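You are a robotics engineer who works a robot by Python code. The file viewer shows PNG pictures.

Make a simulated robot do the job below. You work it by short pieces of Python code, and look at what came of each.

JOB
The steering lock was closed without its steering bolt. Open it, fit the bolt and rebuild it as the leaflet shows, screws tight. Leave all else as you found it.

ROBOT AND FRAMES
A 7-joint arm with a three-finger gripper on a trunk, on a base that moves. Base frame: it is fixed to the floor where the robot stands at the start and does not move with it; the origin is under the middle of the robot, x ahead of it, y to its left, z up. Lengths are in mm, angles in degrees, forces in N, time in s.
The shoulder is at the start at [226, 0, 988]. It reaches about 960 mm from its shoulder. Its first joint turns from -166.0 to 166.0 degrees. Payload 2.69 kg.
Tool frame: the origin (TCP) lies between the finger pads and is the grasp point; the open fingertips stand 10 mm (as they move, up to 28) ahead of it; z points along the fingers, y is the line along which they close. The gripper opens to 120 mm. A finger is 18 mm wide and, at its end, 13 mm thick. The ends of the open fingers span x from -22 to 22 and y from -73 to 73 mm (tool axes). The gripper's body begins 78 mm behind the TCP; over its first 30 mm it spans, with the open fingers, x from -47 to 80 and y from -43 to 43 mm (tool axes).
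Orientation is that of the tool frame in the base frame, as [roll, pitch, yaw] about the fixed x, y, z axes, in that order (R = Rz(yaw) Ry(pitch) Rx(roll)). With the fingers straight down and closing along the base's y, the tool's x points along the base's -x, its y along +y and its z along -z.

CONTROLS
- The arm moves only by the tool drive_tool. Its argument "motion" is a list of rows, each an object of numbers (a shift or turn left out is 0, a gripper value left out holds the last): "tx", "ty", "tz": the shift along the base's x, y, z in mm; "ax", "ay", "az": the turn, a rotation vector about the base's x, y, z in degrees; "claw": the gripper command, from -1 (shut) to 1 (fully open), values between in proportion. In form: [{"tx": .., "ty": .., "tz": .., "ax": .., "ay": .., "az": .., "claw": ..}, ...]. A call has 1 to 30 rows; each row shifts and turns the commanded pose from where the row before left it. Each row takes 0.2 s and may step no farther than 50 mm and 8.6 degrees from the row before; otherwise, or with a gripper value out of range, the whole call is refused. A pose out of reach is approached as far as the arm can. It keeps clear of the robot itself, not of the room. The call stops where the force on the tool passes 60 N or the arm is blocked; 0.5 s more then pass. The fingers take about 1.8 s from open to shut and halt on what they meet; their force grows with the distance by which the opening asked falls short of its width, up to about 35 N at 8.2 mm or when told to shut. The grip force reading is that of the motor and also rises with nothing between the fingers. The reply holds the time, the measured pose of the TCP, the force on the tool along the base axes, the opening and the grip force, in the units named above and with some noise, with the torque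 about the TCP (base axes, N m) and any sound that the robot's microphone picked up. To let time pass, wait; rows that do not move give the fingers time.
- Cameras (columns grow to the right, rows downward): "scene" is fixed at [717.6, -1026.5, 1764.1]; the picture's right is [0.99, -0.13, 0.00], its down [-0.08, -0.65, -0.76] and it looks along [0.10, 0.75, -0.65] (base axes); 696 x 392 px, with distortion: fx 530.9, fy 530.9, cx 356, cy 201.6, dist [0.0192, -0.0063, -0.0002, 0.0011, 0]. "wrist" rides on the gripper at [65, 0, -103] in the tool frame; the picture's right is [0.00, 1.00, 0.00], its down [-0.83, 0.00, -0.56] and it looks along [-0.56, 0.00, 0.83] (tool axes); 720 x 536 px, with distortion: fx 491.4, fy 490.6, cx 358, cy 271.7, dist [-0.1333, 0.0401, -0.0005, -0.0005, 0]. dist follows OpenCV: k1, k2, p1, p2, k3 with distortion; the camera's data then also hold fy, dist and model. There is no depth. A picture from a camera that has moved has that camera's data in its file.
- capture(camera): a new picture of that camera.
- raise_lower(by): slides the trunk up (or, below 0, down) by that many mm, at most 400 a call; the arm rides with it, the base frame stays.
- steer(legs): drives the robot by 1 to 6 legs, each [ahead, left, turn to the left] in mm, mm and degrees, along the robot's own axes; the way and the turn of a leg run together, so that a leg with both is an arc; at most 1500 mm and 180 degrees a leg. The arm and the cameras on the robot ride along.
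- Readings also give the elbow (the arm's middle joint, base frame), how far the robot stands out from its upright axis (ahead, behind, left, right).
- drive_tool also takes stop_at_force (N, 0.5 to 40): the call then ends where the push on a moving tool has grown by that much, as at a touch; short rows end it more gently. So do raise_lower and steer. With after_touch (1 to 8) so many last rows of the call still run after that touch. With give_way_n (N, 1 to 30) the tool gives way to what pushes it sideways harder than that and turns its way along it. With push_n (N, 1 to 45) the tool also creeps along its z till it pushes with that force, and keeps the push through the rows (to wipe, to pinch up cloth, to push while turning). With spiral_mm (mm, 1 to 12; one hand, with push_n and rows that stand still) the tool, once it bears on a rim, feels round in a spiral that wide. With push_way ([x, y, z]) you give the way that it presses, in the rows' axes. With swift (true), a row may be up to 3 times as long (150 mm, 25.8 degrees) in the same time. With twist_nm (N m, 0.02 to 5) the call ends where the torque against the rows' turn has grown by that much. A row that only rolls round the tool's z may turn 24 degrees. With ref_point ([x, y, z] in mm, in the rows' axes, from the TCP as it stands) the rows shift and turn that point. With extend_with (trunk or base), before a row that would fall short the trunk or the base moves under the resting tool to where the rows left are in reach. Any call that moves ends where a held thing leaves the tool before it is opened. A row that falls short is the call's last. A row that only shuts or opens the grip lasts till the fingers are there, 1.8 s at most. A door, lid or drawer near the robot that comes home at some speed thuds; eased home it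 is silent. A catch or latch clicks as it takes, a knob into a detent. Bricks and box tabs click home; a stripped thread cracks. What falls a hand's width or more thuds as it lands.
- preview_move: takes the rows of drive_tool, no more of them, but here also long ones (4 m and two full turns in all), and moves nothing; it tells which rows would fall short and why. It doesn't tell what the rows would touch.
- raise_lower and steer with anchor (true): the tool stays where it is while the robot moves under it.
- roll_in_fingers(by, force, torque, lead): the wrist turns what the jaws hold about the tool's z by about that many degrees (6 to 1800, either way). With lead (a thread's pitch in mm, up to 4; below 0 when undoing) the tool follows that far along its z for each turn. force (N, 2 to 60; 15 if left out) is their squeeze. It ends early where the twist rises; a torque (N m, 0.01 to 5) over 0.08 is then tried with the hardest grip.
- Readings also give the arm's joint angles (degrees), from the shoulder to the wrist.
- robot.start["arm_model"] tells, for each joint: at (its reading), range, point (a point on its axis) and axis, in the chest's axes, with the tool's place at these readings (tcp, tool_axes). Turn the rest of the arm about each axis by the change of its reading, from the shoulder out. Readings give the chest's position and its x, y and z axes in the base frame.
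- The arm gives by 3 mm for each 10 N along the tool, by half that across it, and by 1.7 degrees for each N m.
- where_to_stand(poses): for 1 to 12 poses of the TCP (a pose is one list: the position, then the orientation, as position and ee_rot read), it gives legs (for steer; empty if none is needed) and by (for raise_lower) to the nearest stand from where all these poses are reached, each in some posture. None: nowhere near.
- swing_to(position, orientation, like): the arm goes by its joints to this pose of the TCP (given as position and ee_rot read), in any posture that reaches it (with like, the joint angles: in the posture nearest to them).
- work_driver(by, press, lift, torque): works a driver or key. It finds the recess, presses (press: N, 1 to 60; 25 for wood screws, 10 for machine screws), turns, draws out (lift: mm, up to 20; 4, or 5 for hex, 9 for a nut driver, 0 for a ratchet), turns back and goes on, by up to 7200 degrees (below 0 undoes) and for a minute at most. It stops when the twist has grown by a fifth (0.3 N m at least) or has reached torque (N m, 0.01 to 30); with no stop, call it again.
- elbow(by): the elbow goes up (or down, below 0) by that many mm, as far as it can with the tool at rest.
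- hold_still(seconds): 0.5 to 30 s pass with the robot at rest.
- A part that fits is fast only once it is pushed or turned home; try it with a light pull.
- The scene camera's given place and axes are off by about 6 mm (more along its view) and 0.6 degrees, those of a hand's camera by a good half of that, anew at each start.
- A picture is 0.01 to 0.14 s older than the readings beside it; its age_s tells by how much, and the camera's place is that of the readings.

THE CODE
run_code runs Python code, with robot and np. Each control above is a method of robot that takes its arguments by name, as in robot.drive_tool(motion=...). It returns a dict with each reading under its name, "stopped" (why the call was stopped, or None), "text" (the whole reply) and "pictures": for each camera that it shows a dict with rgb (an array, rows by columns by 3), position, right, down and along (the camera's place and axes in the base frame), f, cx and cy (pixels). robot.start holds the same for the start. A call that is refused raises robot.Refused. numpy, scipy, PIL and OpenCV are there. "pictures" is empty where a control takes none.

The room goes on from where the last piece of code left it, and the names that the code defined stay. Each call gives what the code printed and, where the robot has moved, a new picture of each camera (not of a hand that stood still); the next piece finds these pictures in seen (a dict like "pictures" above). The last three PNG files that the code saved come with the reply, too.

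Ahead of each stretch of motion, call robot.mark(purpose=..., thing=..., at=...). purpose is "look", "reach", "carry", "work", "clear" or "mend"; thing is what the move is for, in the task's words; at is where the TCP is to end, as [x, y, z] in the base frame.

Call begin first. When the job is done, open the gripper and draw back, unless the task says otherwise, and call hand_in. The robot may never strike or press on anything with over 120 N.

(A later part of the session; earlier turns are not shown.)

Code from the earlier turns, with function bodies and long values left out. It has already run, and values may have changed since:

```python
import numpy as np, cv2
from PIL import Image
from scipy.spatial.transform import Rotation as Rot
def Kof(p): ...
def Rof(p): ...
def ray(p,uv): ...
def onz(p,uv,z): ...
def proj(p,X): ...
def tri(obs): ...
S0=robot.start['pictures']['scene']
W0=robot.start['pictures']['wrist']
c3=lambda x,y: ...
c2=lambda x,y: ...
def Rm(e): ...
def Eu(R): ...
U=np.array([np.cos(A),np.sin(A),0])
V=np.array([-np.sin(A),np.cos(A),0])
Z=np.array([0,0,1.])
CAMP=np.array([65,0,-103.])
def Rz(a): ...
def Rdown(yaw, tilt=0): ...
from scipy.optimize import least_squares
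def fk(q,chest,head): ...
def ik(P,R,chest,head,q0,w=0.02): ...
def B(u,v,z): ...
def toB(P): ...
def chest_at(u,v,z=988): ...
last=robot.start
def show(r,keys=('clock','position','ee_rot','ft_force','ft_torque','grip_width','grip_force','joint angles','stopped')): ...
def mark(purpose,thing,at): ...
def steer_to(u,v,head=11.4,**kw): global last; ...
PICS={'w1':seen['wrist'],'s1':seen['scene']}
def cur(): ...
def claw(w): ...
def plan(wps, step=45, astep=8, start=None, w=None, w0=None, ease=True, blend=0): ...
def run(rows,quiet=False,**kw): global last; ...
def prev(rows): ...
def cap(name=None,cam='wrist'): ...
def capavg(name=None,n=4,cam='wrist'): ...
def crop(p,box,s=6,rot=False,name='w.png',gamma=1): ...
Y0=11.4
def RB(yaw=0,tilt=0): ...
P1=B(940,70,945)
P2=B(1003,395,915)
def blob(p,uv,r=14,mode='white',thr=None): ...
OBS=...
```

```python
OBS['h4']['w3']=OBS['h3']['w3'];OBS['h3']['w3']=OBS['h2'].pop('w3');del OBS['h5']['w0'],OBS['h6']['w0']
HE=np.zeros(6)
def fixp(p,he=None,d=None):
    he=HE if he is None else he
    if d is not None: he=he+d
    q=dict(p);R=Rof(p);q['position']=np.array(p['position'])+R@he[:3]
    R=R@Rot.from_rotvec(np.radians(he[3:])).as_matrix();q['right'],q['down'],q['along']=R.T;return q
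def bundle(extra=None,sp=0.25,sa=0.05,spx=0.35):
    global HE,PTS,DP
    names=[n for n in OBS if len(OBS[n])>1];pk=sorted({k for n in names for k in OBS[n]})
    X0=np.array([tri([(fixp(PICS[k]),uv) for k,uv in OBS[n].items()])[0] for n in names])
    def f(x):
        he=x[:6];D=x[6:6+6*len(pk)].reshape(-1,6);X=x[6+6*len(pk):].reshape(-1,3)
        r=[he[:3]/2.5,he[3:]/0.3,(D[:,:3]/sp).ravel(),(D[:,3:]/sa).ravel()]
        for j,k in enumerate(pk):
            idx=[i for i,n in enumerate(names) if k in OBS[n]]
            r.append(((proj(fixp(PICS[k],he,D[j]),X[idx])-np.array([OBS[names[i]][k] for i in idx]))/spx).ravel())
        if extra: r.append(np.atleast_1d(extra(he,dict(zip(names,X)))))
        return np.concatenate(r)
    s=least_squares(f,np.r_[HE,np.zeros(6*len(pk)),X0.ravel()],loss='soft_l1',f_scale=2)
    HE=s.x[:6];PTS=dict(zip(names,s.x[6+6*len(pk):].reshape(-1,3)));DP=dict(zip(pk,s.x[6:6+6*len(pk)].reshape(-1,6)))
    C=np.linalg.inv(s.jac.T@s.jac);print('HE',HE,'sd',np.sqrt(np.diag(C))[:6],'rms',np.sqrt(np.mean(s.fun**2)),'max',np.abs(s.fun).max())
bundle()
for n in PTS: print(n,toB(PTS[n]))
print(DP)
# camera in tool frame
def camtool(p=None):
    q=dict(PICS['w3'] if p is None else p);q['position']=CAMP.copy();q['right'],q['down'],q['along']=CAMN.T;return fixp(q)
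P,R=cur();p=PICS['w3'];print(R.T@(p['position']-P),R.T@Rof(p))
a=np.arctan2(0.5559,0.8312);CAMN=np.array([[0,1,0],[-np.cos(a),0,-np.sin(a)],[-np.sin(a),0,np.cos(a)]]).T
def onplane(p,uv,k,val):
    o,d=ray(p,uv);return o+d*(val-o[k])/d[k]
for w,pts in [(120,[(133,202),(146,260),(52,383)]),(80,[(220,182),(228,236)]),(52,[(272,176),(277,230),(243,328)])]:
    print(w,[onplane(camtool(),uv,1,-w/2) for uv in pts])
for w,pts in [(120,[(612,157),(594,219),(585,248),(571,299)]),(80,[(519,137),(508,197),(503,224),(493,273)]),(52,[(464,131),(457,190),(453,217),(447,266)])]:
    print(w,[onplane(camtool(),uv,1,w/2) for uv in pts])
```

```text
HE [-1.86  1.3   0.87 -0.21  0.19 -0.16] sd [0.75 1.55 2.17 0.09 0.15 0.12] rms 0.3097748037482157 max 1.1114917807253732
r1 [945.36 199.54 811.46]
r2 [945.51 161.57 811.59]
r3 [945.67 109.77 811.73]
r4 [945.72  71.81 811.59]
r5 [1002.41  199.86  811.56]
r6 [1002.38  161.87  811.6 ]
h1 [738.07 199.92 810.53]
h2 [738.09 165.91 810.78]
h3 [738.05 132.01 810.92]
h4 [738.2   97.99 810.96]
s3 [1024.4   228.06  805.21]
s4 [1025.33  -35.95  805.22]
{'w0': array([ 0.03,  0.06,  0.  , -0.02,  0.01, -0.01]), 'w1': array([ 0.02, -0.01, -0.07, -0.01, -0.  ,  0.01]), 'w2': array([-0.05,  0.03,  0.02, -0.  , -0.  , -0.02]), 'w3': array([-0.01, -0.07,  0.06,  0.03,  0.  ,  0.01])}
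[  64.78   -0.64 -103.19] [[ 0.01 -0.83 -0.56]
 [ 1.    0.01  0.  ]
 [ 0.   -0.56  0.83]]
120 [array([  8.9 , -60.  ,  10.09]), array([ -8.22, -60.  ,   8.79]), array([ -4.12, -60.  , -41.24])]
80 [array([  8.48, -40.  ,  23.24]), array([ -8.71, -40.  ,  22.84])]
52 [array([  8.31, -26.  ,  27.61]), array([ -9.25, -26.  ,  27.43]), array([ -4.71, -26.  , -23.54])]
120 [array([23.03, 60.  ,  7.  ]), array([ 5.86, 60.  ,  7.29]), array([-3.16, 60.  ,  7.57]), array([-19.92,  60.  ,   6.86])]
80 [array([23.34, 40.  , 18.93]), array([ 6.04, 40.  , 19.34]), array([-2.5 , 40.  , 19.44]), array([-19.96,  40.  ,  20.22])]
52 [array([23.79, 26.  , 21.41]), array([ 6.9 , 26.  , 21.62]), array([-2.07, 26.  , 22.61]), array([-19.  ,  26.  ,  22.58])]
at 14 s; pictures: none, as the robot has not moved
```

```python
F=lambda k:fixp(PICS[k])
def planeof(p,a,b):
    o,d1=ray(p,a);_,d2=ray(p,b);n=np.cross(d1,d2);return o,n/np.linalg.norm(n)
ca=lambda x,y:(450+x/7-.5,400+y/7-.5)
o1,n1=planeof(F('w1'),ca(232,345),ca(1400,292))
o2,n2=planeof(F('w3'),(387,359),(355,33))
d=np.cross(n1,n2);d/=np.linalg.norm(d);d*=-np.sign(d@V)
X=np.linalg.lstsq(np.array([n1,n2,V]),np.array([n1@o1,n2@o2,395]),rcond=None)[0]
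print(toB(X),toB(d),np.degrees(np.arcsin(d[2])),np.degrees(np.arctan2(d@U,-d@V)))
def online(p,uv,X,d):
    o,r=ray(p,uv);t=np.linalg.lstsq(np.array([d,-r]).T,o-X,rcond=None)[0];return t[0],toB(X+d*t[0])
for n,k,uv in [('tip','w3',(388.5,375)),('tip','w1',ca(113,350)),('black','w3',(387,359)),('black','w1',ca(232,345)),('neck','w1',ca(872,320)),('butt','w3',(355,1)),('or1','w3',(355,50)),('or2','w3',(372,194))]:
    print(n,online(F(k),uv,X,d))
p=F('w3')
for y,xa,xb in [(33,312,398),(70,317,400),(130,325,402),(170,337,401),(220,346,401)]:
    c=online(p,((xa+xb)/2,y),X,d);dist=np.linalg.norm(B(*c[1])-p['position']);ang=np.arccos(ray(p,(xa,y))[1]@ray(p,(xb,y))[1]);print(c,2*dist*np.sin(ang/2))
print('tray',toB(onz(p,(275,340),828)),toB(onz(p,(262,178),828)),toB(onz(p,(250,145),800)))
print('edge',toB(onz(F('w1'),(350,39),800)),toB(onz(F('w1'),(650,47),800)),toB(onz(F('w0'),(520,317),800)),toB(onz(F('w0'),(530,335),800)))
DRV=(X,d)
crop(PICS['w1'],(470,10,720,280),5,False,'a.png')
```

```text
[1003.42  395.    814.9 ] [ 0.11 -0.99 -0.06] -3.7242937427143867 6.410051641795698
tip (np.float64(155.95788497546894), array([1020.8 ,  240.34,  804.77]))
tip (np.float64(154.27352035650193), array([1020.61,  242.01,  804.88]))
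black (np.float64(141.38283037264665), array([1019.18,  254.8 ,  805.72]))
black (np.float64(138.02506375643605), array([1018.8 ,  258.13,  805.94]))
neck (np.float64(50.660587540266285), array([1009.07,  344.76,  811.61]))
butt (np.float64(-50.3394817561735), array([997.82, 444.92, 818.17]))
or1 (np.float64(-32.74825684165575), array([999.78, 427.47, 817.03]))
or2 (np.float64(30.810144982945555), array([1006.86,  364.45,  812.9 ]))
(np.float64(-39.02051331663753), array([999.08, 433.69, 817.44])) 32.41173559651403
(np.float64(-24.968220300600073), array([1000.64,  419.76,  816.53])) 32.47989833049672
(np.float64(0.044039863185373555), array([1003.43,  394.96,  814.9 ])) 32.20675373908324
(np.float64(18.7247935555291), array([1005.51,  376.43,  813.69])) 28.124833079079163
(np.float64(44.68523771602637), array([1008.4 ,  350.69,  812.  ])) 25.84507065270378
tray [958.87 289.12 828.  ] [960.94 378.49 828.  ] [951.1  382.95 800.  ]
edge [663.37 130.44 800.  ] [660.67 303.27 800.  ] [637.95 271.21 800.  ] [658.61 279.37 800.  ]
at 14 s; pictures: a.png
```

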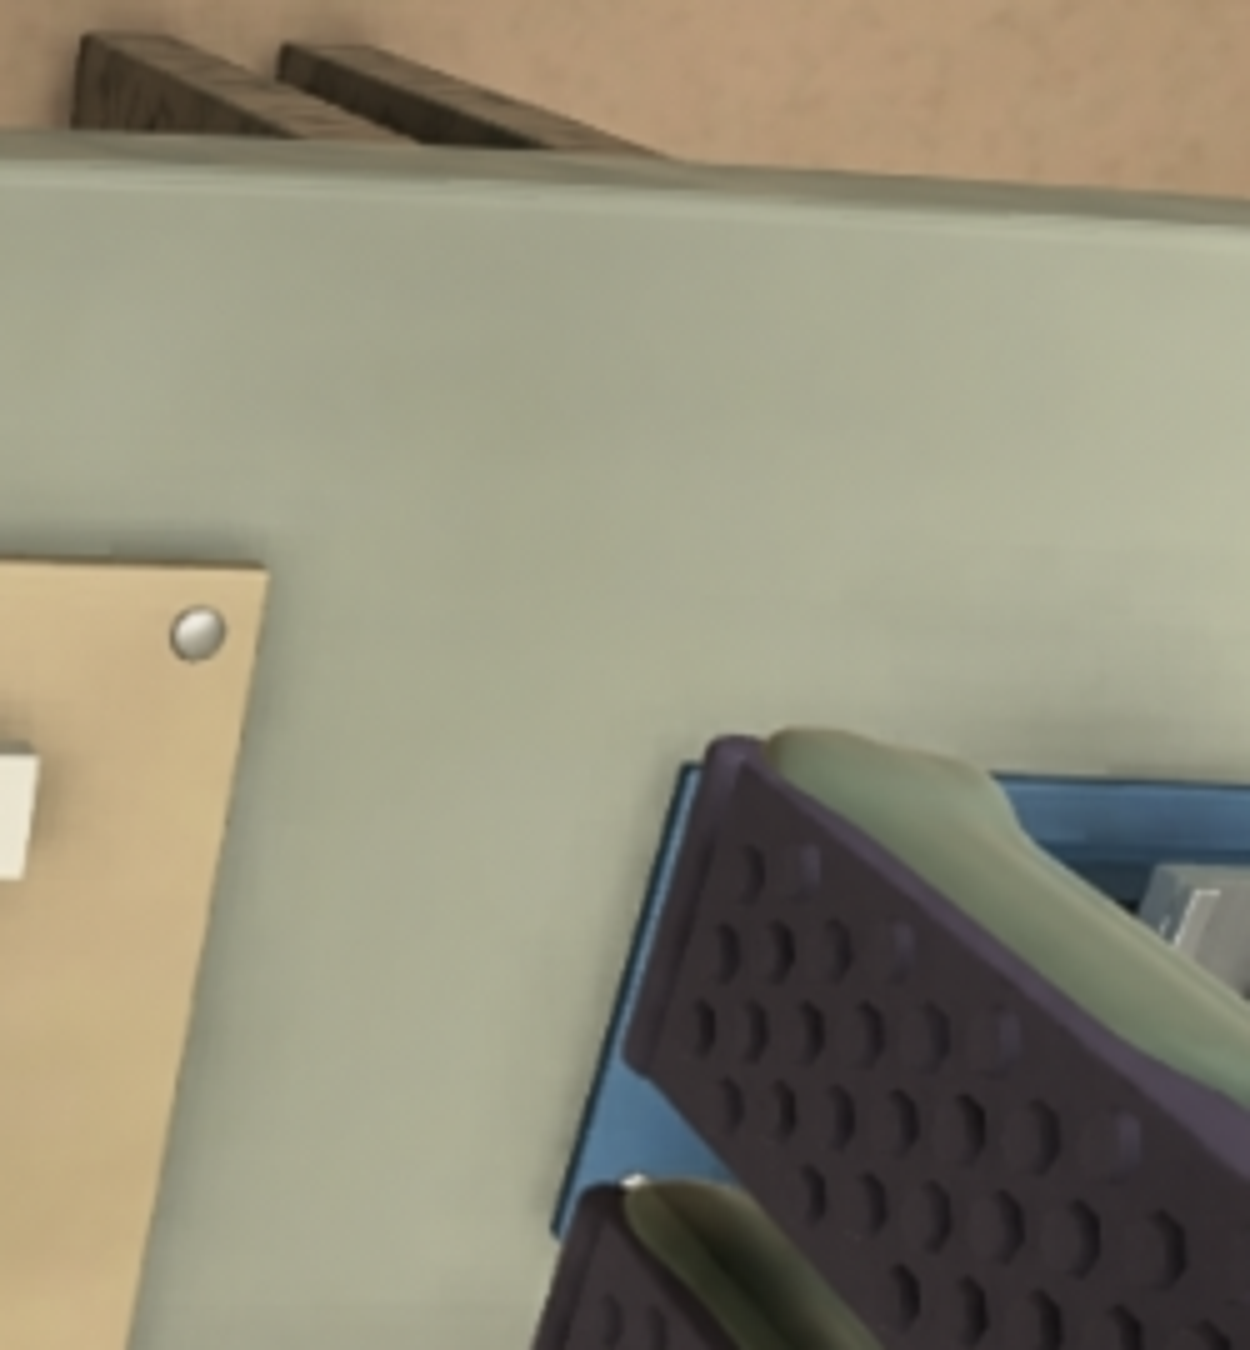

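```python
def grip(w,n=1,**kw): return run([dict(claw=claw(w))]+[dict()]*(n-1),**kw)
def go(wps,w=None,step=45,astep=8,blend=0,quiet=False,**kw): return run(plan(wps,step=step,astep=astep,w=w,blend=blend),quiet=quiet,**kw)
DG=B(1002.4,403,831);DR=RB(-83.6)
mark('reach','screwdriver',DG)
go([(DG+Z*45,DR),(DG,DR)],w=47,step=30,blend=0.5)
capavg('w4',3)
grip(0)
```

```text
B [1003.81  403.76  831.5 ] clock: 15.6 | position: [904.2, 594.2, 831.5] | ee_rot: [-180.0, -0.2, 107.8] | ft_force: [-1.0, 0.3, -0.1] | ft_torque: [0.0, 0.03, 0.02] | grip_width: 46.7 | grip_force: 0.0 | joint angles: [-64.8, 95.5, 84.8, 75.5, -93.8, -96.5, 72.2] | stopped: None
    ["joints allow a turn about the tool's z of: [100.0, -240.0]"]
B [1003.63  403.89  831.7 ] clock: 16.6 | position: [904.0, 594.3, 831.7] | ee_rot: [-180.0, -0.2, 107.8] | ft_force: [0.0, 0.0, 0.7] | ft_torque: [-0.03, 0.01, 0.02] | grip_width: 33.8 | grip_force: 34.9 | joint angles: [-64.8, 95.5, 84.7, 75.5, -93.8, -96.5, 72.2] | stopped: None
    ['mean force: [-0.12, -0.16, -0.07]', "joints allow a turn about the tool's z of: [100.0, -240.0]"]
at 17 s; pictures: scene, wrist
```

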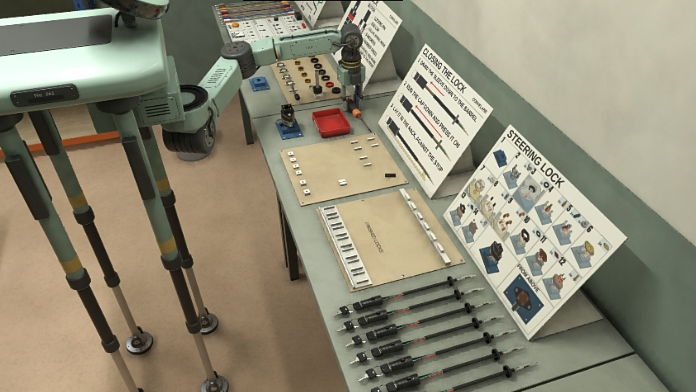

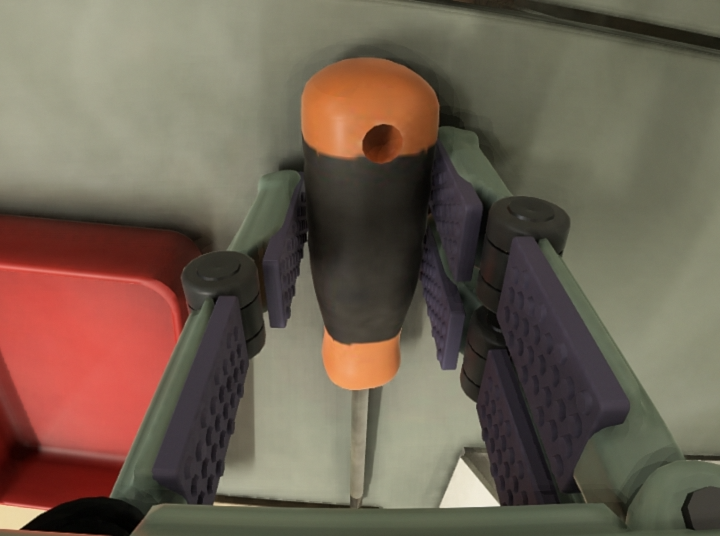

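```python
DRV_HOME=cur()
PK=B(665,425,831.7)
mark('carry','screwdriver',PK)
go([(B(1000,405,900),DR),(B(950,410,955),RB(-65)),(B(785,415,955),RB(0))],blend=0.8)
p=capavg('w5',4)
Image.fromarray(p['rgb']).resize((1440,1072),Image.BICUBIC).save('a.png')
```

```text
B [784.27 413.85 956.3 ] clock: 19.6 | position: [687.0, 560.7, 956.3] | ee_rot: [179.6, 0.2, -168.4] | ft_force: [0.1, -0.3, -0.5] | ft_torque: [-0.01, 0.02, 0.0] | grip_width: 33.8 | grip_force: 34.8 | joint angles: [-100.3, 108.3, 71.7, 109.4, -113.4, -100.1, -14.6] | stopped: None
    ["joints allow a turn about the tool's z of: [190.0, -30.0]"]
at 20 s; pictures: scene, wrist, a.png
```

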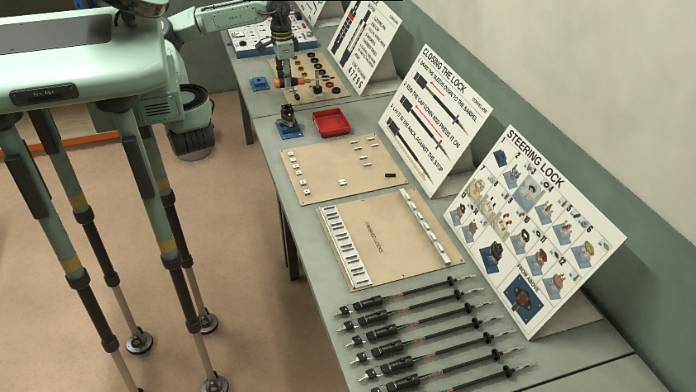

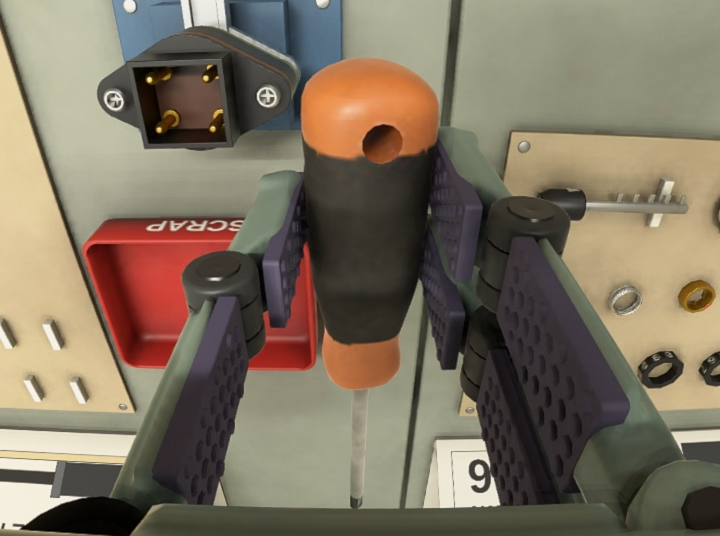

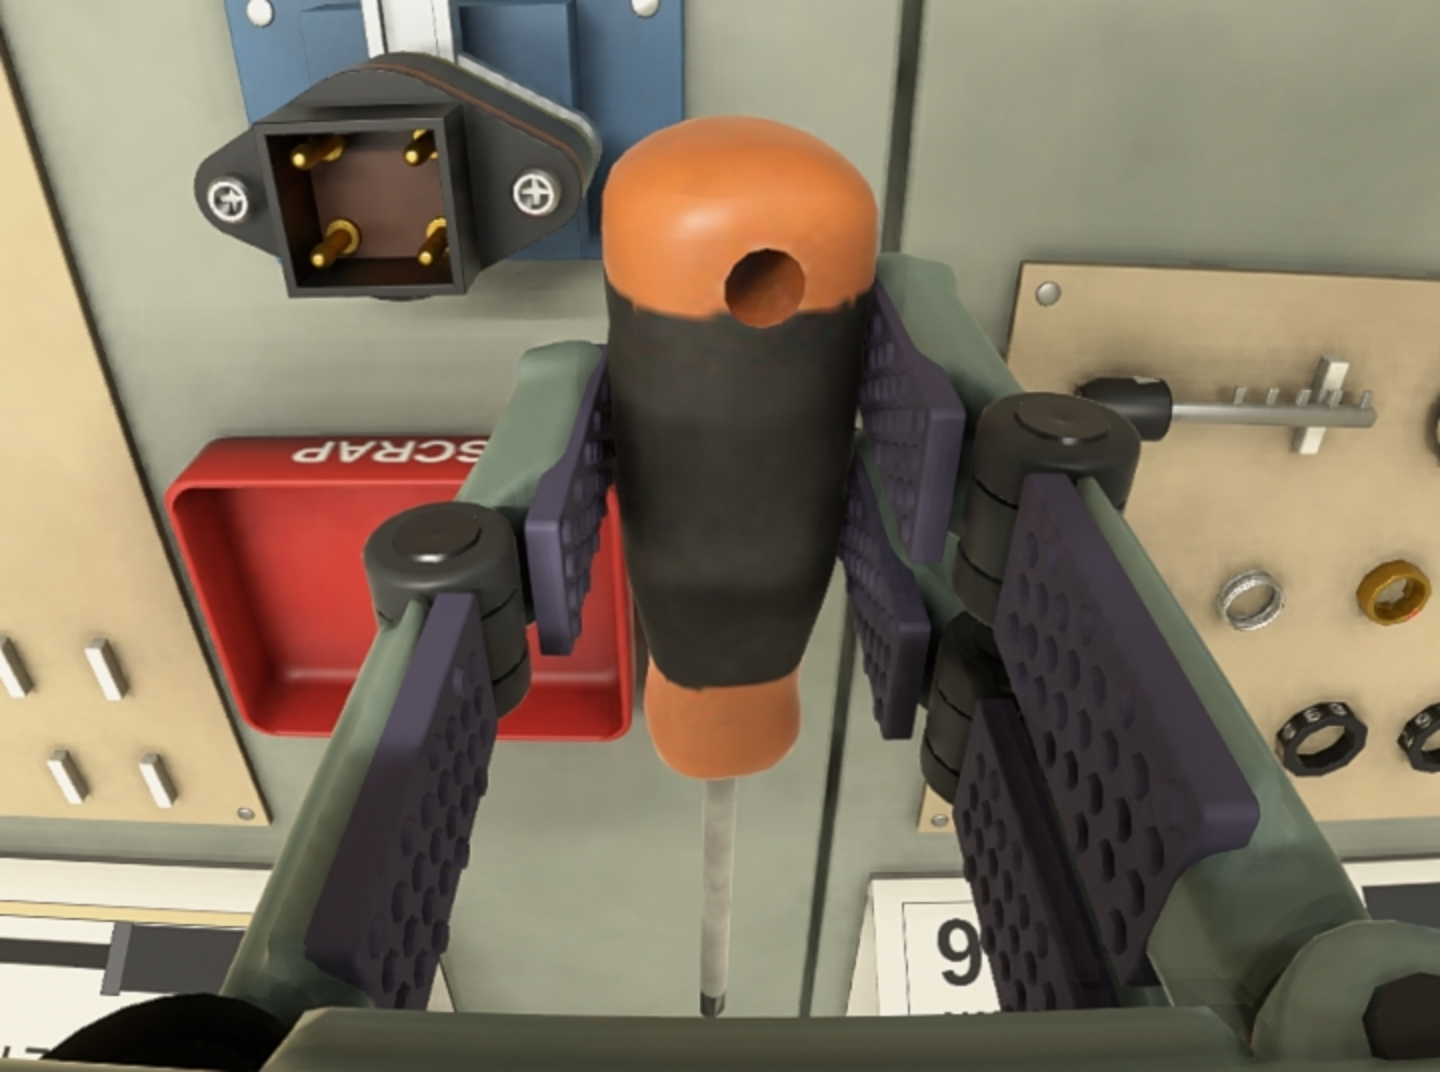

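```python
crop(PICS['w5'],(85,0,355,165),6,False,'a.png',0.65)
crop(W0,(535,375,685,510),10,False,'b.png',0.65)
X,e=tri([(F('w0'),(601.5,484.5)),(F('w5'),(113.5,100))]);print(toB(X),e)
print(toB(onz(F('w5'),(267,96.5),X[2])))
print('fixture',toB(onz(F('w5'),(341,40),803)),'junction',toB(onz(F('w5'),(452,20),800)),toB(onz(F('w5'),(403,500),800)))
# reach test: park, then swing to the grip from behind
RH=RB(0,85.5)
rows=plan([(B(700,425,900),RB(0)),(PK,RB(0)),(B(630,425,870),RB(0,20)),(B(575,425,840),RB(0,70)),(B(580,425,820),RH),(B(636,425,817),RH)],step=100,astep=20,ease=False);prev(rows)
ch=np.array(last['chest position']);hd=last['robot x, y, heading'][2];q=np.array(last['joint angles'])
for P,R in [(PK,RB(0)),(B(630,425,870),RB(0,20)),(B(575,425,840),RB(0,50)),(B(580,425,820),RH),(B(636,425,817),RH)]:
    q,e=ik(P,R,ch,hd,q);print(q,round(e,1),toB(fk(q,ch,hd)[2][3]))
```

```text
[767.24 320.86 875.  ] [0.32, 0.32]
[767.28 379.3  875.  ]
fixture [757.94 404.95 803.  ] junction [747.96 458.8  800.  ] [1165.97  461.7   800.  ]
7 would fall short: row 2, 3, 4, 5, 6, 7 (row 2: the arm would meet the robot's body; short by 10.0 mm and 0.0 degrees; another posture of the arm reaches the last pose; with extend_with the robot looks for a place from which the rows are in reach)
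[-121.78   97.59   79.79  129.95 -102.38  -92.86   -9.66] 0.0 [ 305.04  451.23 1041.56]
[-139.92   86.25   68.52  137.63 -103.81  -87.14    0.41] 0.0 [208.13 388.1  977.11]
[-164.     44.02   67.83  141.63  -99.25  -93.76   26.43] 0.0 [220.5  234.01 738.18]
[-164.     -2.85   51.28  133.16 -100.11 -111.04   47.2 ] 0.0 [464.16 156.48 627.16]
[-159.63   -8.13   54.78  135.46  -91.25 -108.32   48.77] 0.0 [499.32 144.88 628.56]
at 20 s; pictures: scene, wrist, a.png, b.png
```

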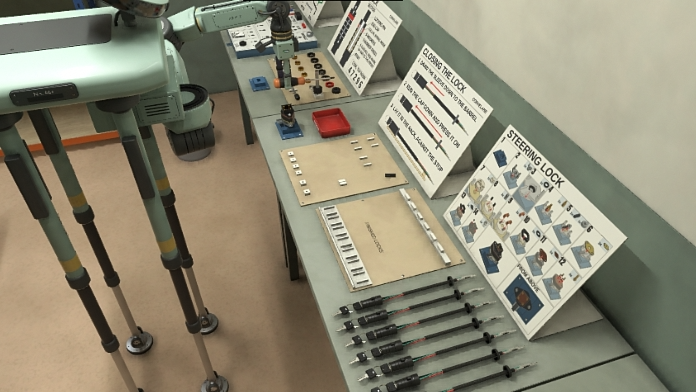

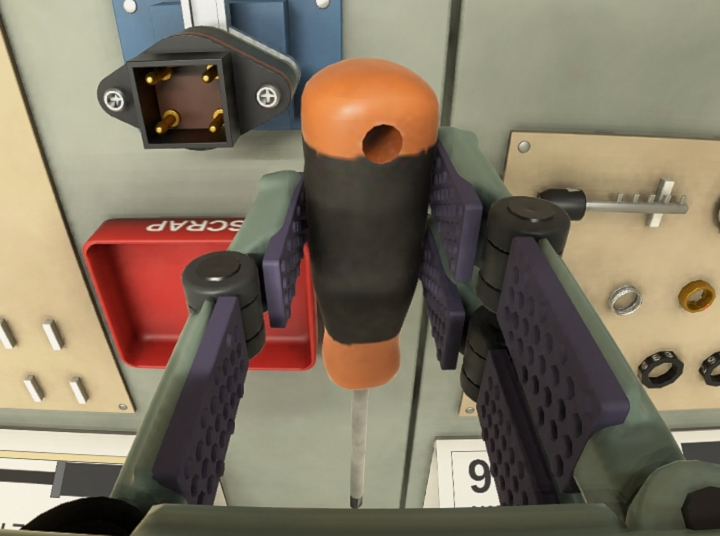

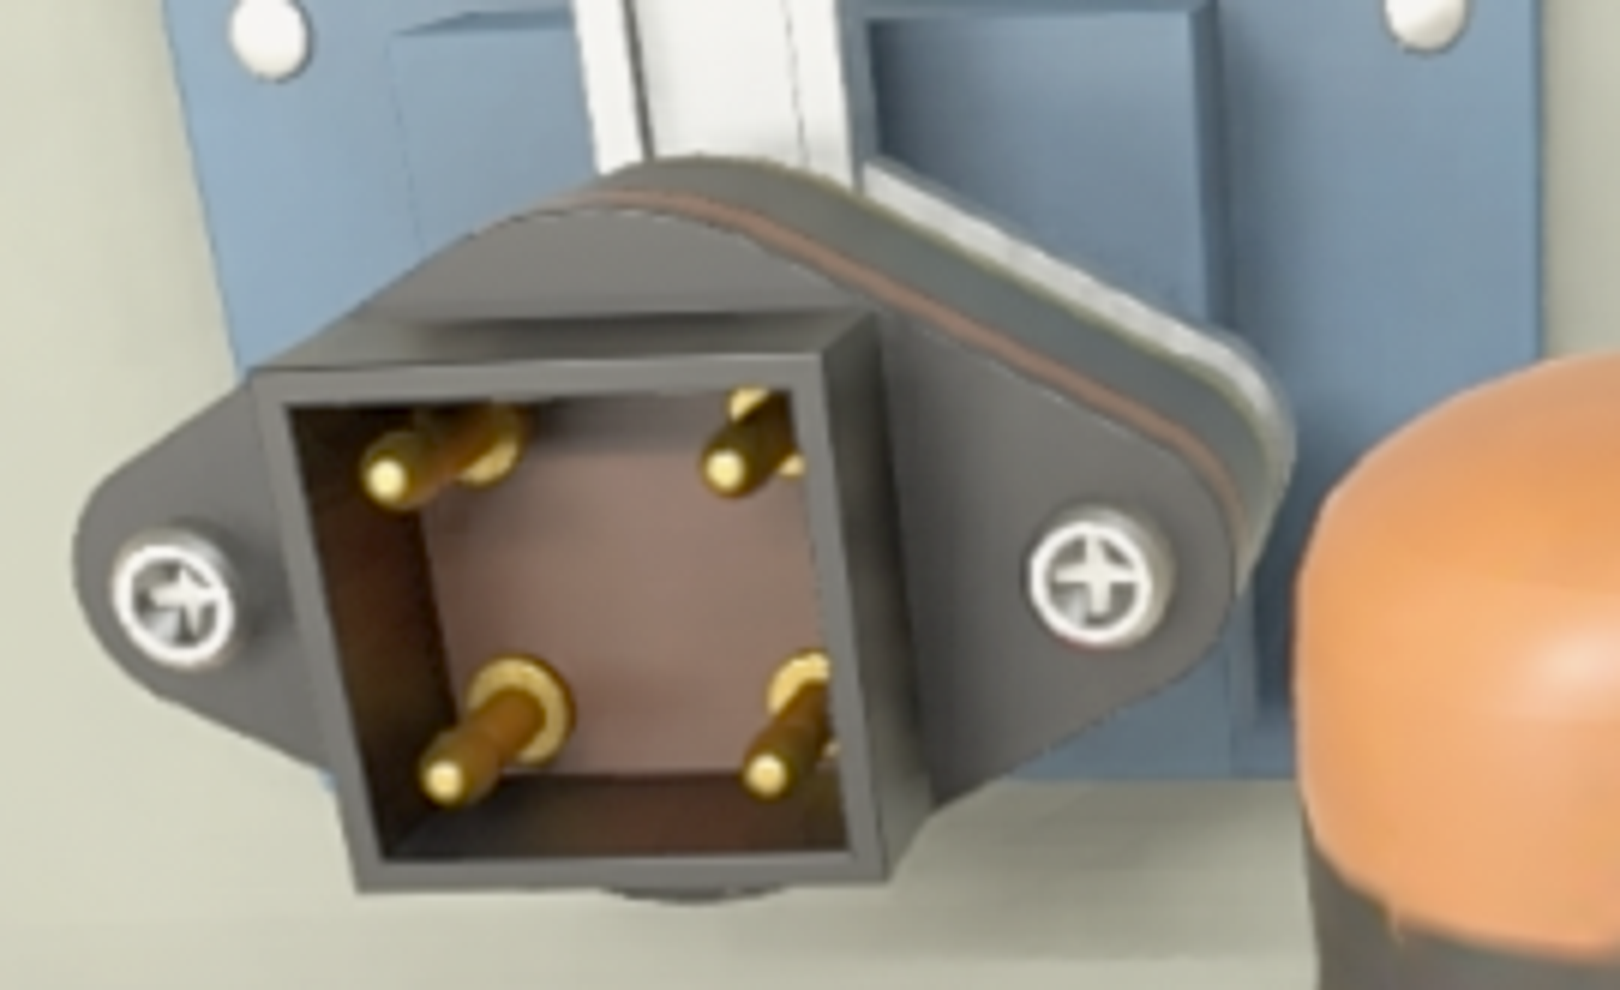

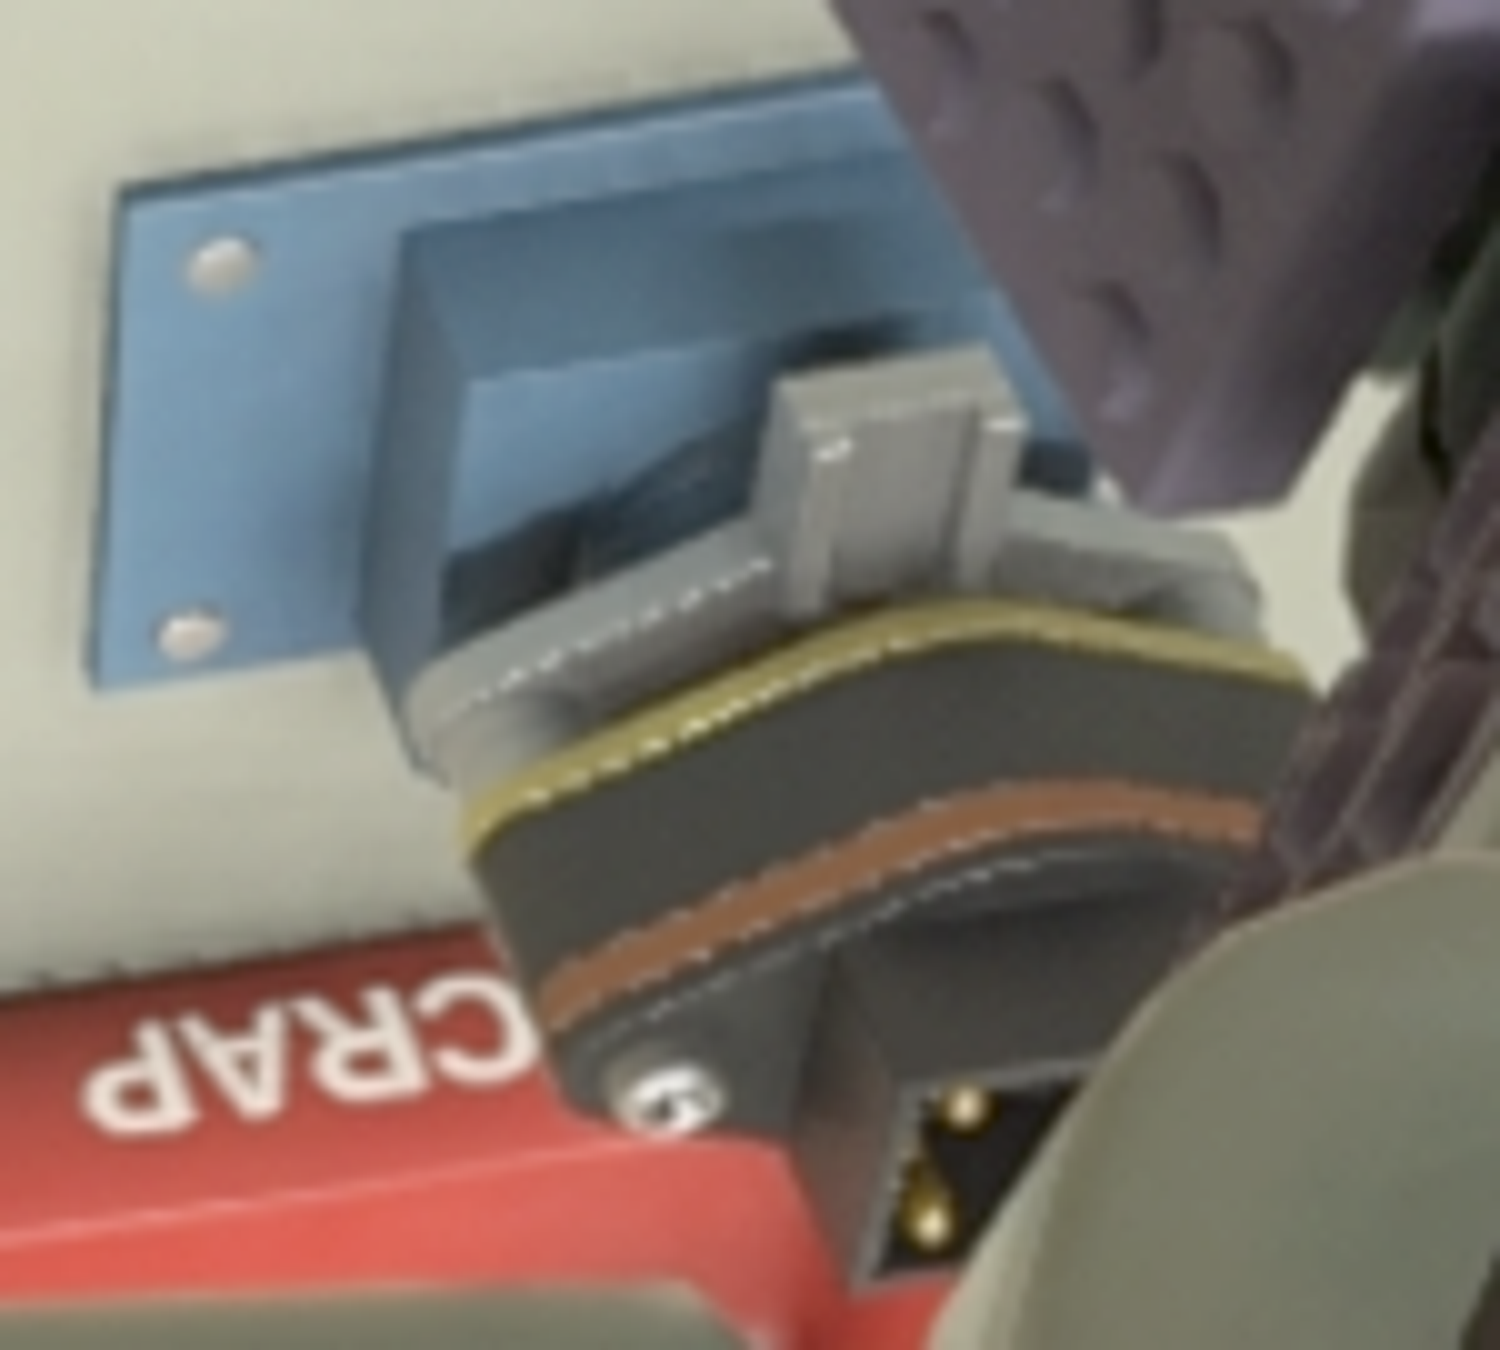

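```python
def testpark(v,phi,roll=0):
    d=Rz(phi)@U;E=B(665,v,831.7)
    def RR(t,k=1): return RB(phi,t)@Rz(roll*k)
    G=E-d*30-Z*14
    wps=[(E+d*30+Z*70,RB(phi)),(E,RB(phi)),(E-d*35+Z*38,RR(20,.3)),(E-d*80+Z*25,RR(55,.7)),(G-d*55+Z*4,RR(85.5)),(G,RR(85.5)),(G+Z*100,RR(85.5)),(G+Z*200+d*40,RR(45)),(B(767,379,1062),RB(0))]
    rows=plan(wps,step=150,astep=30,ease=False)
    r=robot.preview_move(motion=rows[:30]);print(v,phi,roll,len(rows),r['text'][:230])
for v in (430,500,550,590):
    for phi in (0,-15,-30):
        testpark(v,phi)
```

```text
430 0 0 8 would fall short: row 2, 3, 4, 5, 6, 7 (row 2: the arm would meet the robot's body; short by 50.0 mm and 22.0 degrees; another posture of the arm reaches the last pose; with extend_with the robot looks for a place from which the r
430 -15 0 9 would fall short: row 2, 3, 4, 5, 6, 7 (row 2: the arm would meet the robot's body; short by 42.0 mm and 15.0 degrees; another posture of the arm reaches the last pose; with extend_with the robot looks for a place from which the r
430 -30 0 9 would fall short: row 2, 3, 4, 5, 6, 7 (row 2: the arm would meet the robot's body; short by 27.0 mm and 4.0 degrees; another posture of the arm reaches the last pose; with extend_with the robot looks for a place from which the ro
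500 0 0 9 would fall short: row 2, 3, 4, 5, 6, 7, 8 (row 2: the arm would meet the robot's body; short by 45.0 mm and 8.0 degrees; another posture of the arm reaches the last pose; with extend_with the robot looks for a place from which the
500 -15 0 9 would fall short: row 2, 3, 4, 5, 6, 7 (row 2: the arm would meet the robot's body; short by 44.0 mm and 9.0 degrees; another posture of the arm reaches the last pose; with extend_with the robot looks for a place from which the ro
500 -30 0 9 would fall short: row 2, 3, 4, 5, 6, 7 (row 2: the arm would meet the robot's body; short by 29.0 mm and 4.0 degrees; another posture of the arm reaches the last pose; with extend_with the robot looks for a place from which the ro
550 0 0 9 would fall short: row 2, 3, 4, 5, 6, 7 (row 2: the arm would meet the robot's body; short by 31.0 mm and 2.0 degrees; another posture of the arm reaches the last pose; with extend_with the robot looks for a place from which the ro
550 -15 0 9 would fall short: row 2, 3, 4, 5, 6, 7 (row 2: the arm would meet the robot's body; short by 11.0 mm and 1.0 degrees; another posture of the arm reaches the last pose; with extend_with the robot looks for a place from which the ro
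550 -30 0 9 would fall short: row 2, 3, 4, 5, 6 (row 2: the arm would meet the robot's body; short by 9.0 mm and 1.0 degrees; another posture of the arm reaches the last pose; with extend_with the robot looks for a place from which the rows a
590 0 0 9 would fall short: row 3, 4, 5, 6, 7 (row 3: the arm would meet the robot's body; short by 51.0 mm and 27.0 degrees; another posture of the arm reaches the last pose; with extend_with the robot looks for a place from which the rows
590 -15 0 9 would fall short: row 3, 4, 5, 6, 7 (row 3: the arm would meet the robot's body; short by 51.0 mm and 28.0 degrees; another posture of the arm reaches the last pose; with extend_with the robot looks for a place from which the rows
590 -30 0 9 would fall short: row 3, 4, 5 (row 3: the arm would meet the robot's body; short by 38.0 mm and 22.0 degrees; another posture of the arm reaches the last pose; with extend_with the robot looks for a place from which the rows are i
at 20 s; pictures: scene, wrist
```

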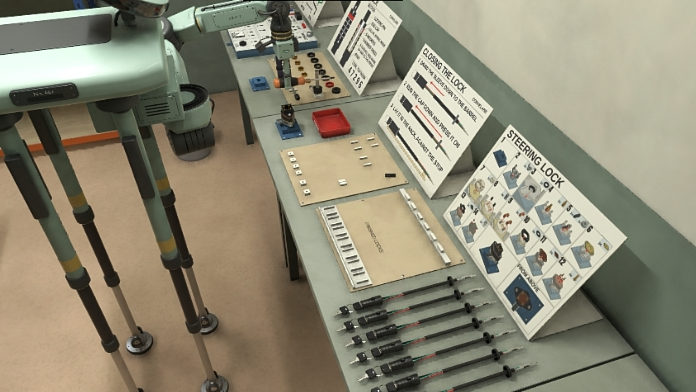

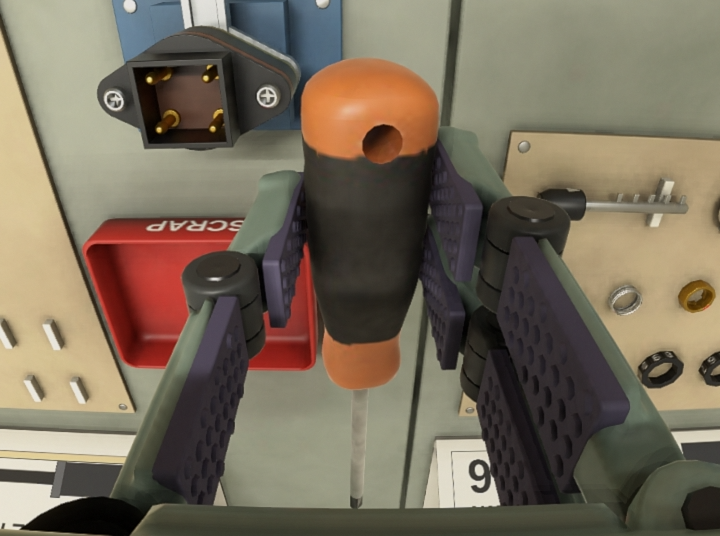

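```python
def shoulder(): return np.array(last['chest position'])+Rz(last['robot x, y, heading'][2])@np.array([100.,0,0])
def teststand(us,vs,h,wps,dz=0):
    S=shoulder();Sn=B(us,vs,S[2]+dz);dh=Y0+h-last['robot x, y, heading'][2]
    eq=[(S+Rz(-dh)@(P-Sn),Rz(-dh)@R) for P,R in wps]
    rows=[];pp,pr=cur()
    for p,r in eq:
        d=p-pp;a=np.degrees(Rot.from_matrix(r@pr.T).as_rotvec());pp,pr=p,r
        rows.append(dict(tx=float(d[0]),ty=float(d[1]),tz=float(d[2]),ax=float(a[0]),ay=float(a[1]),az=float(a[2])))
    r=robot.preview_move(motion=rows);print(us,vs,h,r['text'][:150])
def parkseq(v,phi=0):
    d=Rz(phi)@U;E=B(665,v,831.7);G=E-d*30-Z*14;RR=lambda t:RB(phi,t)
    return [(B(785,415,955),RB(0)),(E+d*30+Z*70,RB(phi)),(E,RB(phi)),(E-d*35+Z*38,RR(20)),(E-d*80+Z*25,RR(55)),(G-d*55+Z*4,RR(85.5)),(G,RR(85.5)),(G+Z*100,RR(85.5)),(G+Z*200+d*40,RR(45)),(B(767,379,1062),RB(0)),(B(767,321,1045),RB(0)),(B(767,350,880),RB(0)),(B(738,45,840),RB(0)),(B(738,0,840),RB(0)),(B(995,0,830),RB(0)),(B(1003,403,830),RB(-84))]
for h in (30,45,60):
    for us,vs in ((458,130),(420,110),(440,50),(380,150)):
        teststand(us,vs,h,parkseq(430))
```

```text
458 130 30 every row is in reach
420 110 30 would fall short: row 5 (row 5: the arm would meet the robot's body; short by 18.0 mm and 14.0 degrees; another posture of the arm reaches the last po
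440 50 30 would fall short: row 5 (row 5: the arm would meet the robot's body; short by 14.0 mm and 10.0 degrees; another posture of the arm reaches the last po
380 150 30 every row is in reach
458 130 45 would fall short: row 5 (row 5: the arm would meet the robot's body; short by 7.0 mm and 5.0 degrees; another posture of the arm reaches the last pose
420 110 45 would fall short: row 6 (row 6: the arm would meet the robot's body; short by 30.0 mm and 26.0 degrees; another posture of the arm reaches the last po
440 50 45 would fall short: row 6, 7 (row 6: the arm would meet the robot's body; short by 13.0 mm and 12.0 degrees; another posture of the arm reaches the last
380 150 45 would fall short: row 6 (row 6: the arm would meet the robot's body; short by 26.0 mm and 22.0 degrees; another posture of the arm reaches the last po
458 130 60 would fall short: row 6 (row 6: the arm would meet the robot's body; short by 17.0 mm and 16.0 degrees; another posture of the arm reaches the last po
420 110 60 would fall short: row 6 (row 6: the arm would meet the robot's body; short by 5.0 mm and 4.0 degrees; another posture of the arm reaches the last pose
440 50 60 every row is in reach
380 150 60 would fall short: row 6, 7 (row 6: the arm would meet the robot's body; short by 9.0 mm and 8.0 degrees; another posture of the arm reaches the last p
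at 20 s; pictures: scene, wrist
```

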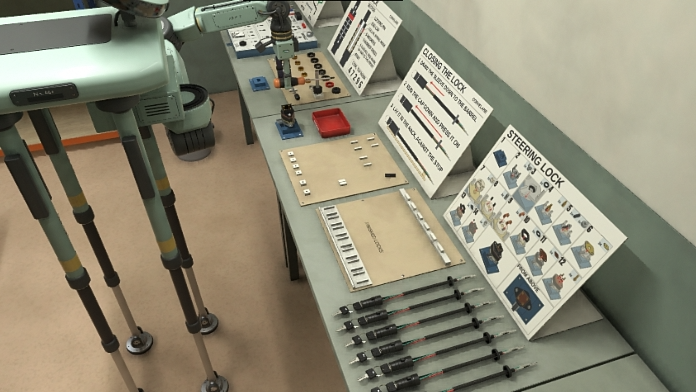

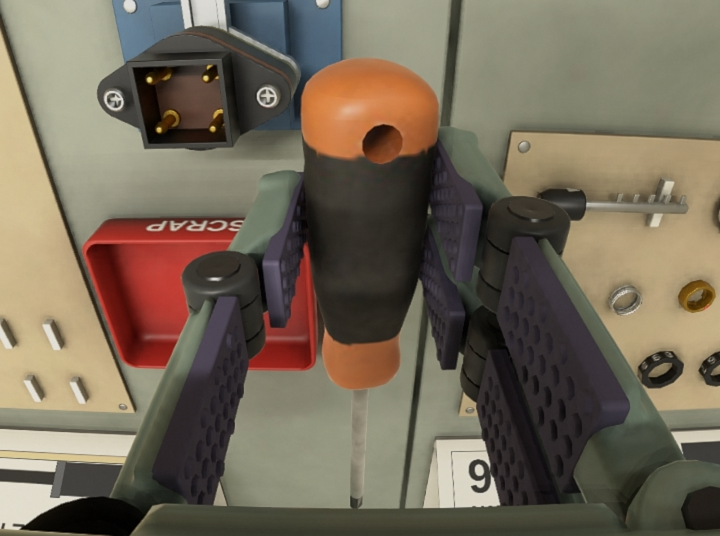

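```python
for h in (60,75,90):
    for us,vs in ((440,130),(400,130),(400,50),(360,200),(430,200)):
        teststand(us,vs,h,parkseq(430))
print(robot.preview_move(motion=[dict(tz=10)]))
print(onz(S0,(150,372),0),onz(S0,(80,385),0))
```

```text
440 130 60 would fall short: row 6, 7 (row 6: the arm would meet the robot's body; short by 13.0 mm and 12.0 degrees; another posture of the arm reaches the last
400 130 60 would fall short: row 6 (row 6: the arm would meet the robot's body; short by 7.0 mm and 6.0 degrees; another posture of the arm reaches the last pose
400 50 60 every row is in reach
360 200 60 would fall short: row 5, 6, 7, 8, 9 (row 5: joint 4 at its end (1 is at the shoulder); short by 30.0 mm and 22.0 degrees; another posture of the arm r
430 200 60 would fall short: row 5, 6, 7, 8, 9 (row 5: joint 4 at its end (1 is at the shoulder); short by 44.0 mm and 32.0 degrees; another posture of the arm r
440 130 75 every row is in reach
400 130 75 every row is in reach
400 50 75 every row is in reach
360 200 75 would fall short: row 5, 6, 7, 8, 9 (row 5: joint 4 at its end (1 is at the shoulder); short by 29.0 mm and 22.0 degrees; another posture of the arm r
430 200 75 would fall short: row 5, 6, 7, 8, 9 (row 5: joint 4 at its end (1 is at the shoulder); short by 44.0 mm and 32.0 degrees; another posture of the arm r
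440 130 90 every row is in reach
400 130 90 every row is in reach
400 50 90 every row is in reach
360 200 90 would fall short: row 5, 6, 7, 8, 9 (row 5: joint 4 at its end (1 is at the shoulder); short by 29.0 mm and 21.0 degrees; another posture of the arm r
430 200 90 would fall short: row 5, 6, 7, 8, 9 (row 5: joint 4 at its end (1 is at the shoulder); short by 44.0 mm and 32.0 degrees; another posture of the arm r
{'stopped': None, 'text': 'every row is in reach', 'every row is in reach': '', 'pictures': {}}
[ 96.09 147.18   0.  ] [-146.05  125.77    0.  ]
at 20 s; pictures: scene, wrist
```

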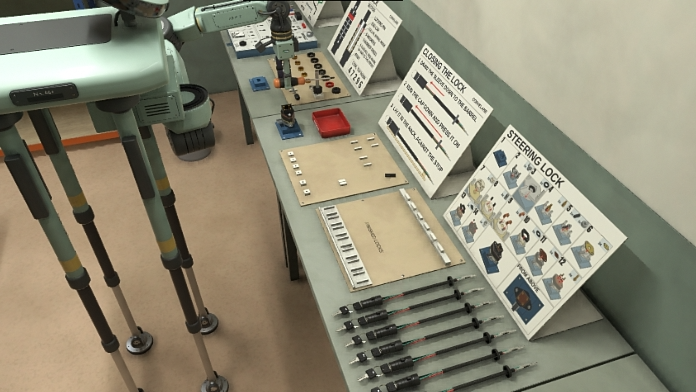

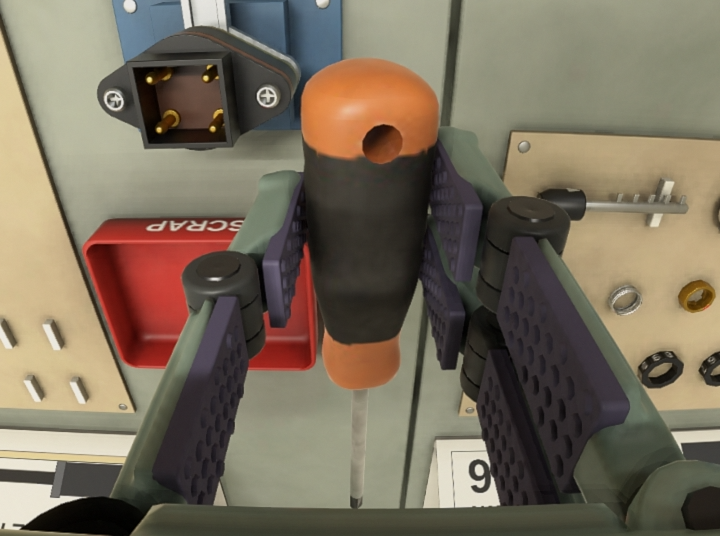

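```python
mark('carry','screwdriver',B(665,430,831.7))
steer_to(420-223*np.cos(np.radians(75)),100-223*np.sin(np.radians(75)),Y0+75,anchor=True)
print(toB(shoulder()),toB(last['elbow']))
```

```text
B [789.68 407.76 954.2 ] clock: 30.5 | position: [693.5, 555.8, 954.2] | ee_rot: [179.8, 0.1, -169.2] | ft_force: [-0.5, -0.9, -0.9] | ft_torque: [0.01, 0.05, -0.04] | grip_width: 33.3 | grip_force: 34.9 | joint angles: [-19.5, 114.7, 80.0, 99.4, -115.7, -94.9, -7.8] | stopped: None
    ['cut short: leg 1']
[375.5, -42.6, 86.3] [386.2, 83.7, 988.5]
[421.18 102.26 988.5 ] [ 428.91  428.27 1145.6 ]
at 31 s; pictures: scene, wrist
```

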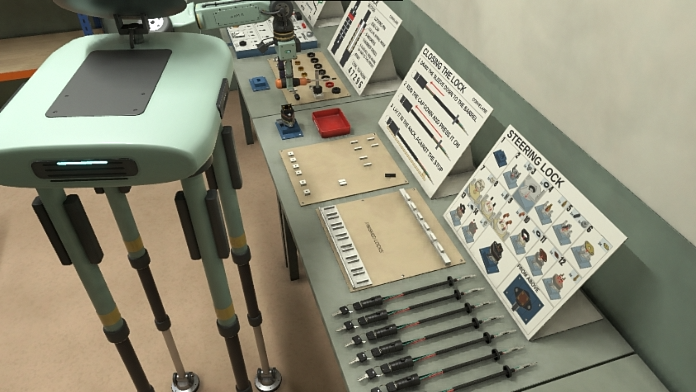

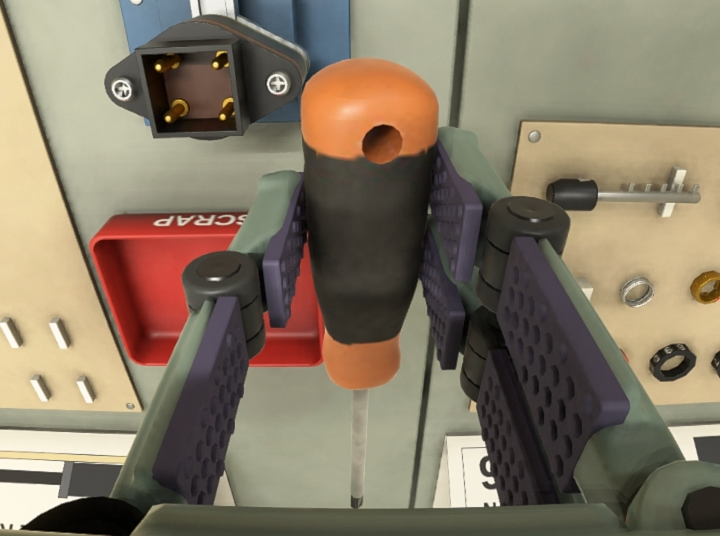

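```python
capavg('w6',4)
print(toB(onz(F('w6'),(121.5,90.5),875)),toB(onz(F('w6'),(277,83.5),875)))
go([(B(700,428,915),RB(0)),(B(672,430,865),RB(0))],blend=0.5)
p=capavg('w7',4)
Image.fromarray(p['rgb']).resize((1440,1072),Image.BICUBIC).save('a.png')
```

```text
[766.73 320.44 875.  ] [766.04 378.89 875.  ]
B [670.75 430.62 864.9 ] clock: 31.9 | position: [572.4, 554.7, 864.9] | ee_rot: [179.9, 0.1, -168.8] | ft_force: [0.7, 0.1, -0.8] | ft_torque: [0.0, 0.06, 0.01] | grip_width: 33.3 | grip_force: 34.6 | joint angles: [-39.2, 102.9, 79.7, 118.6, -106.2, -92.6, -6.0] | stopped: None
    ["joints allow a turn about the tool's z of: [180.0, -170.0]"]
at 32 s; pictures: scene, wrist, a.png
```

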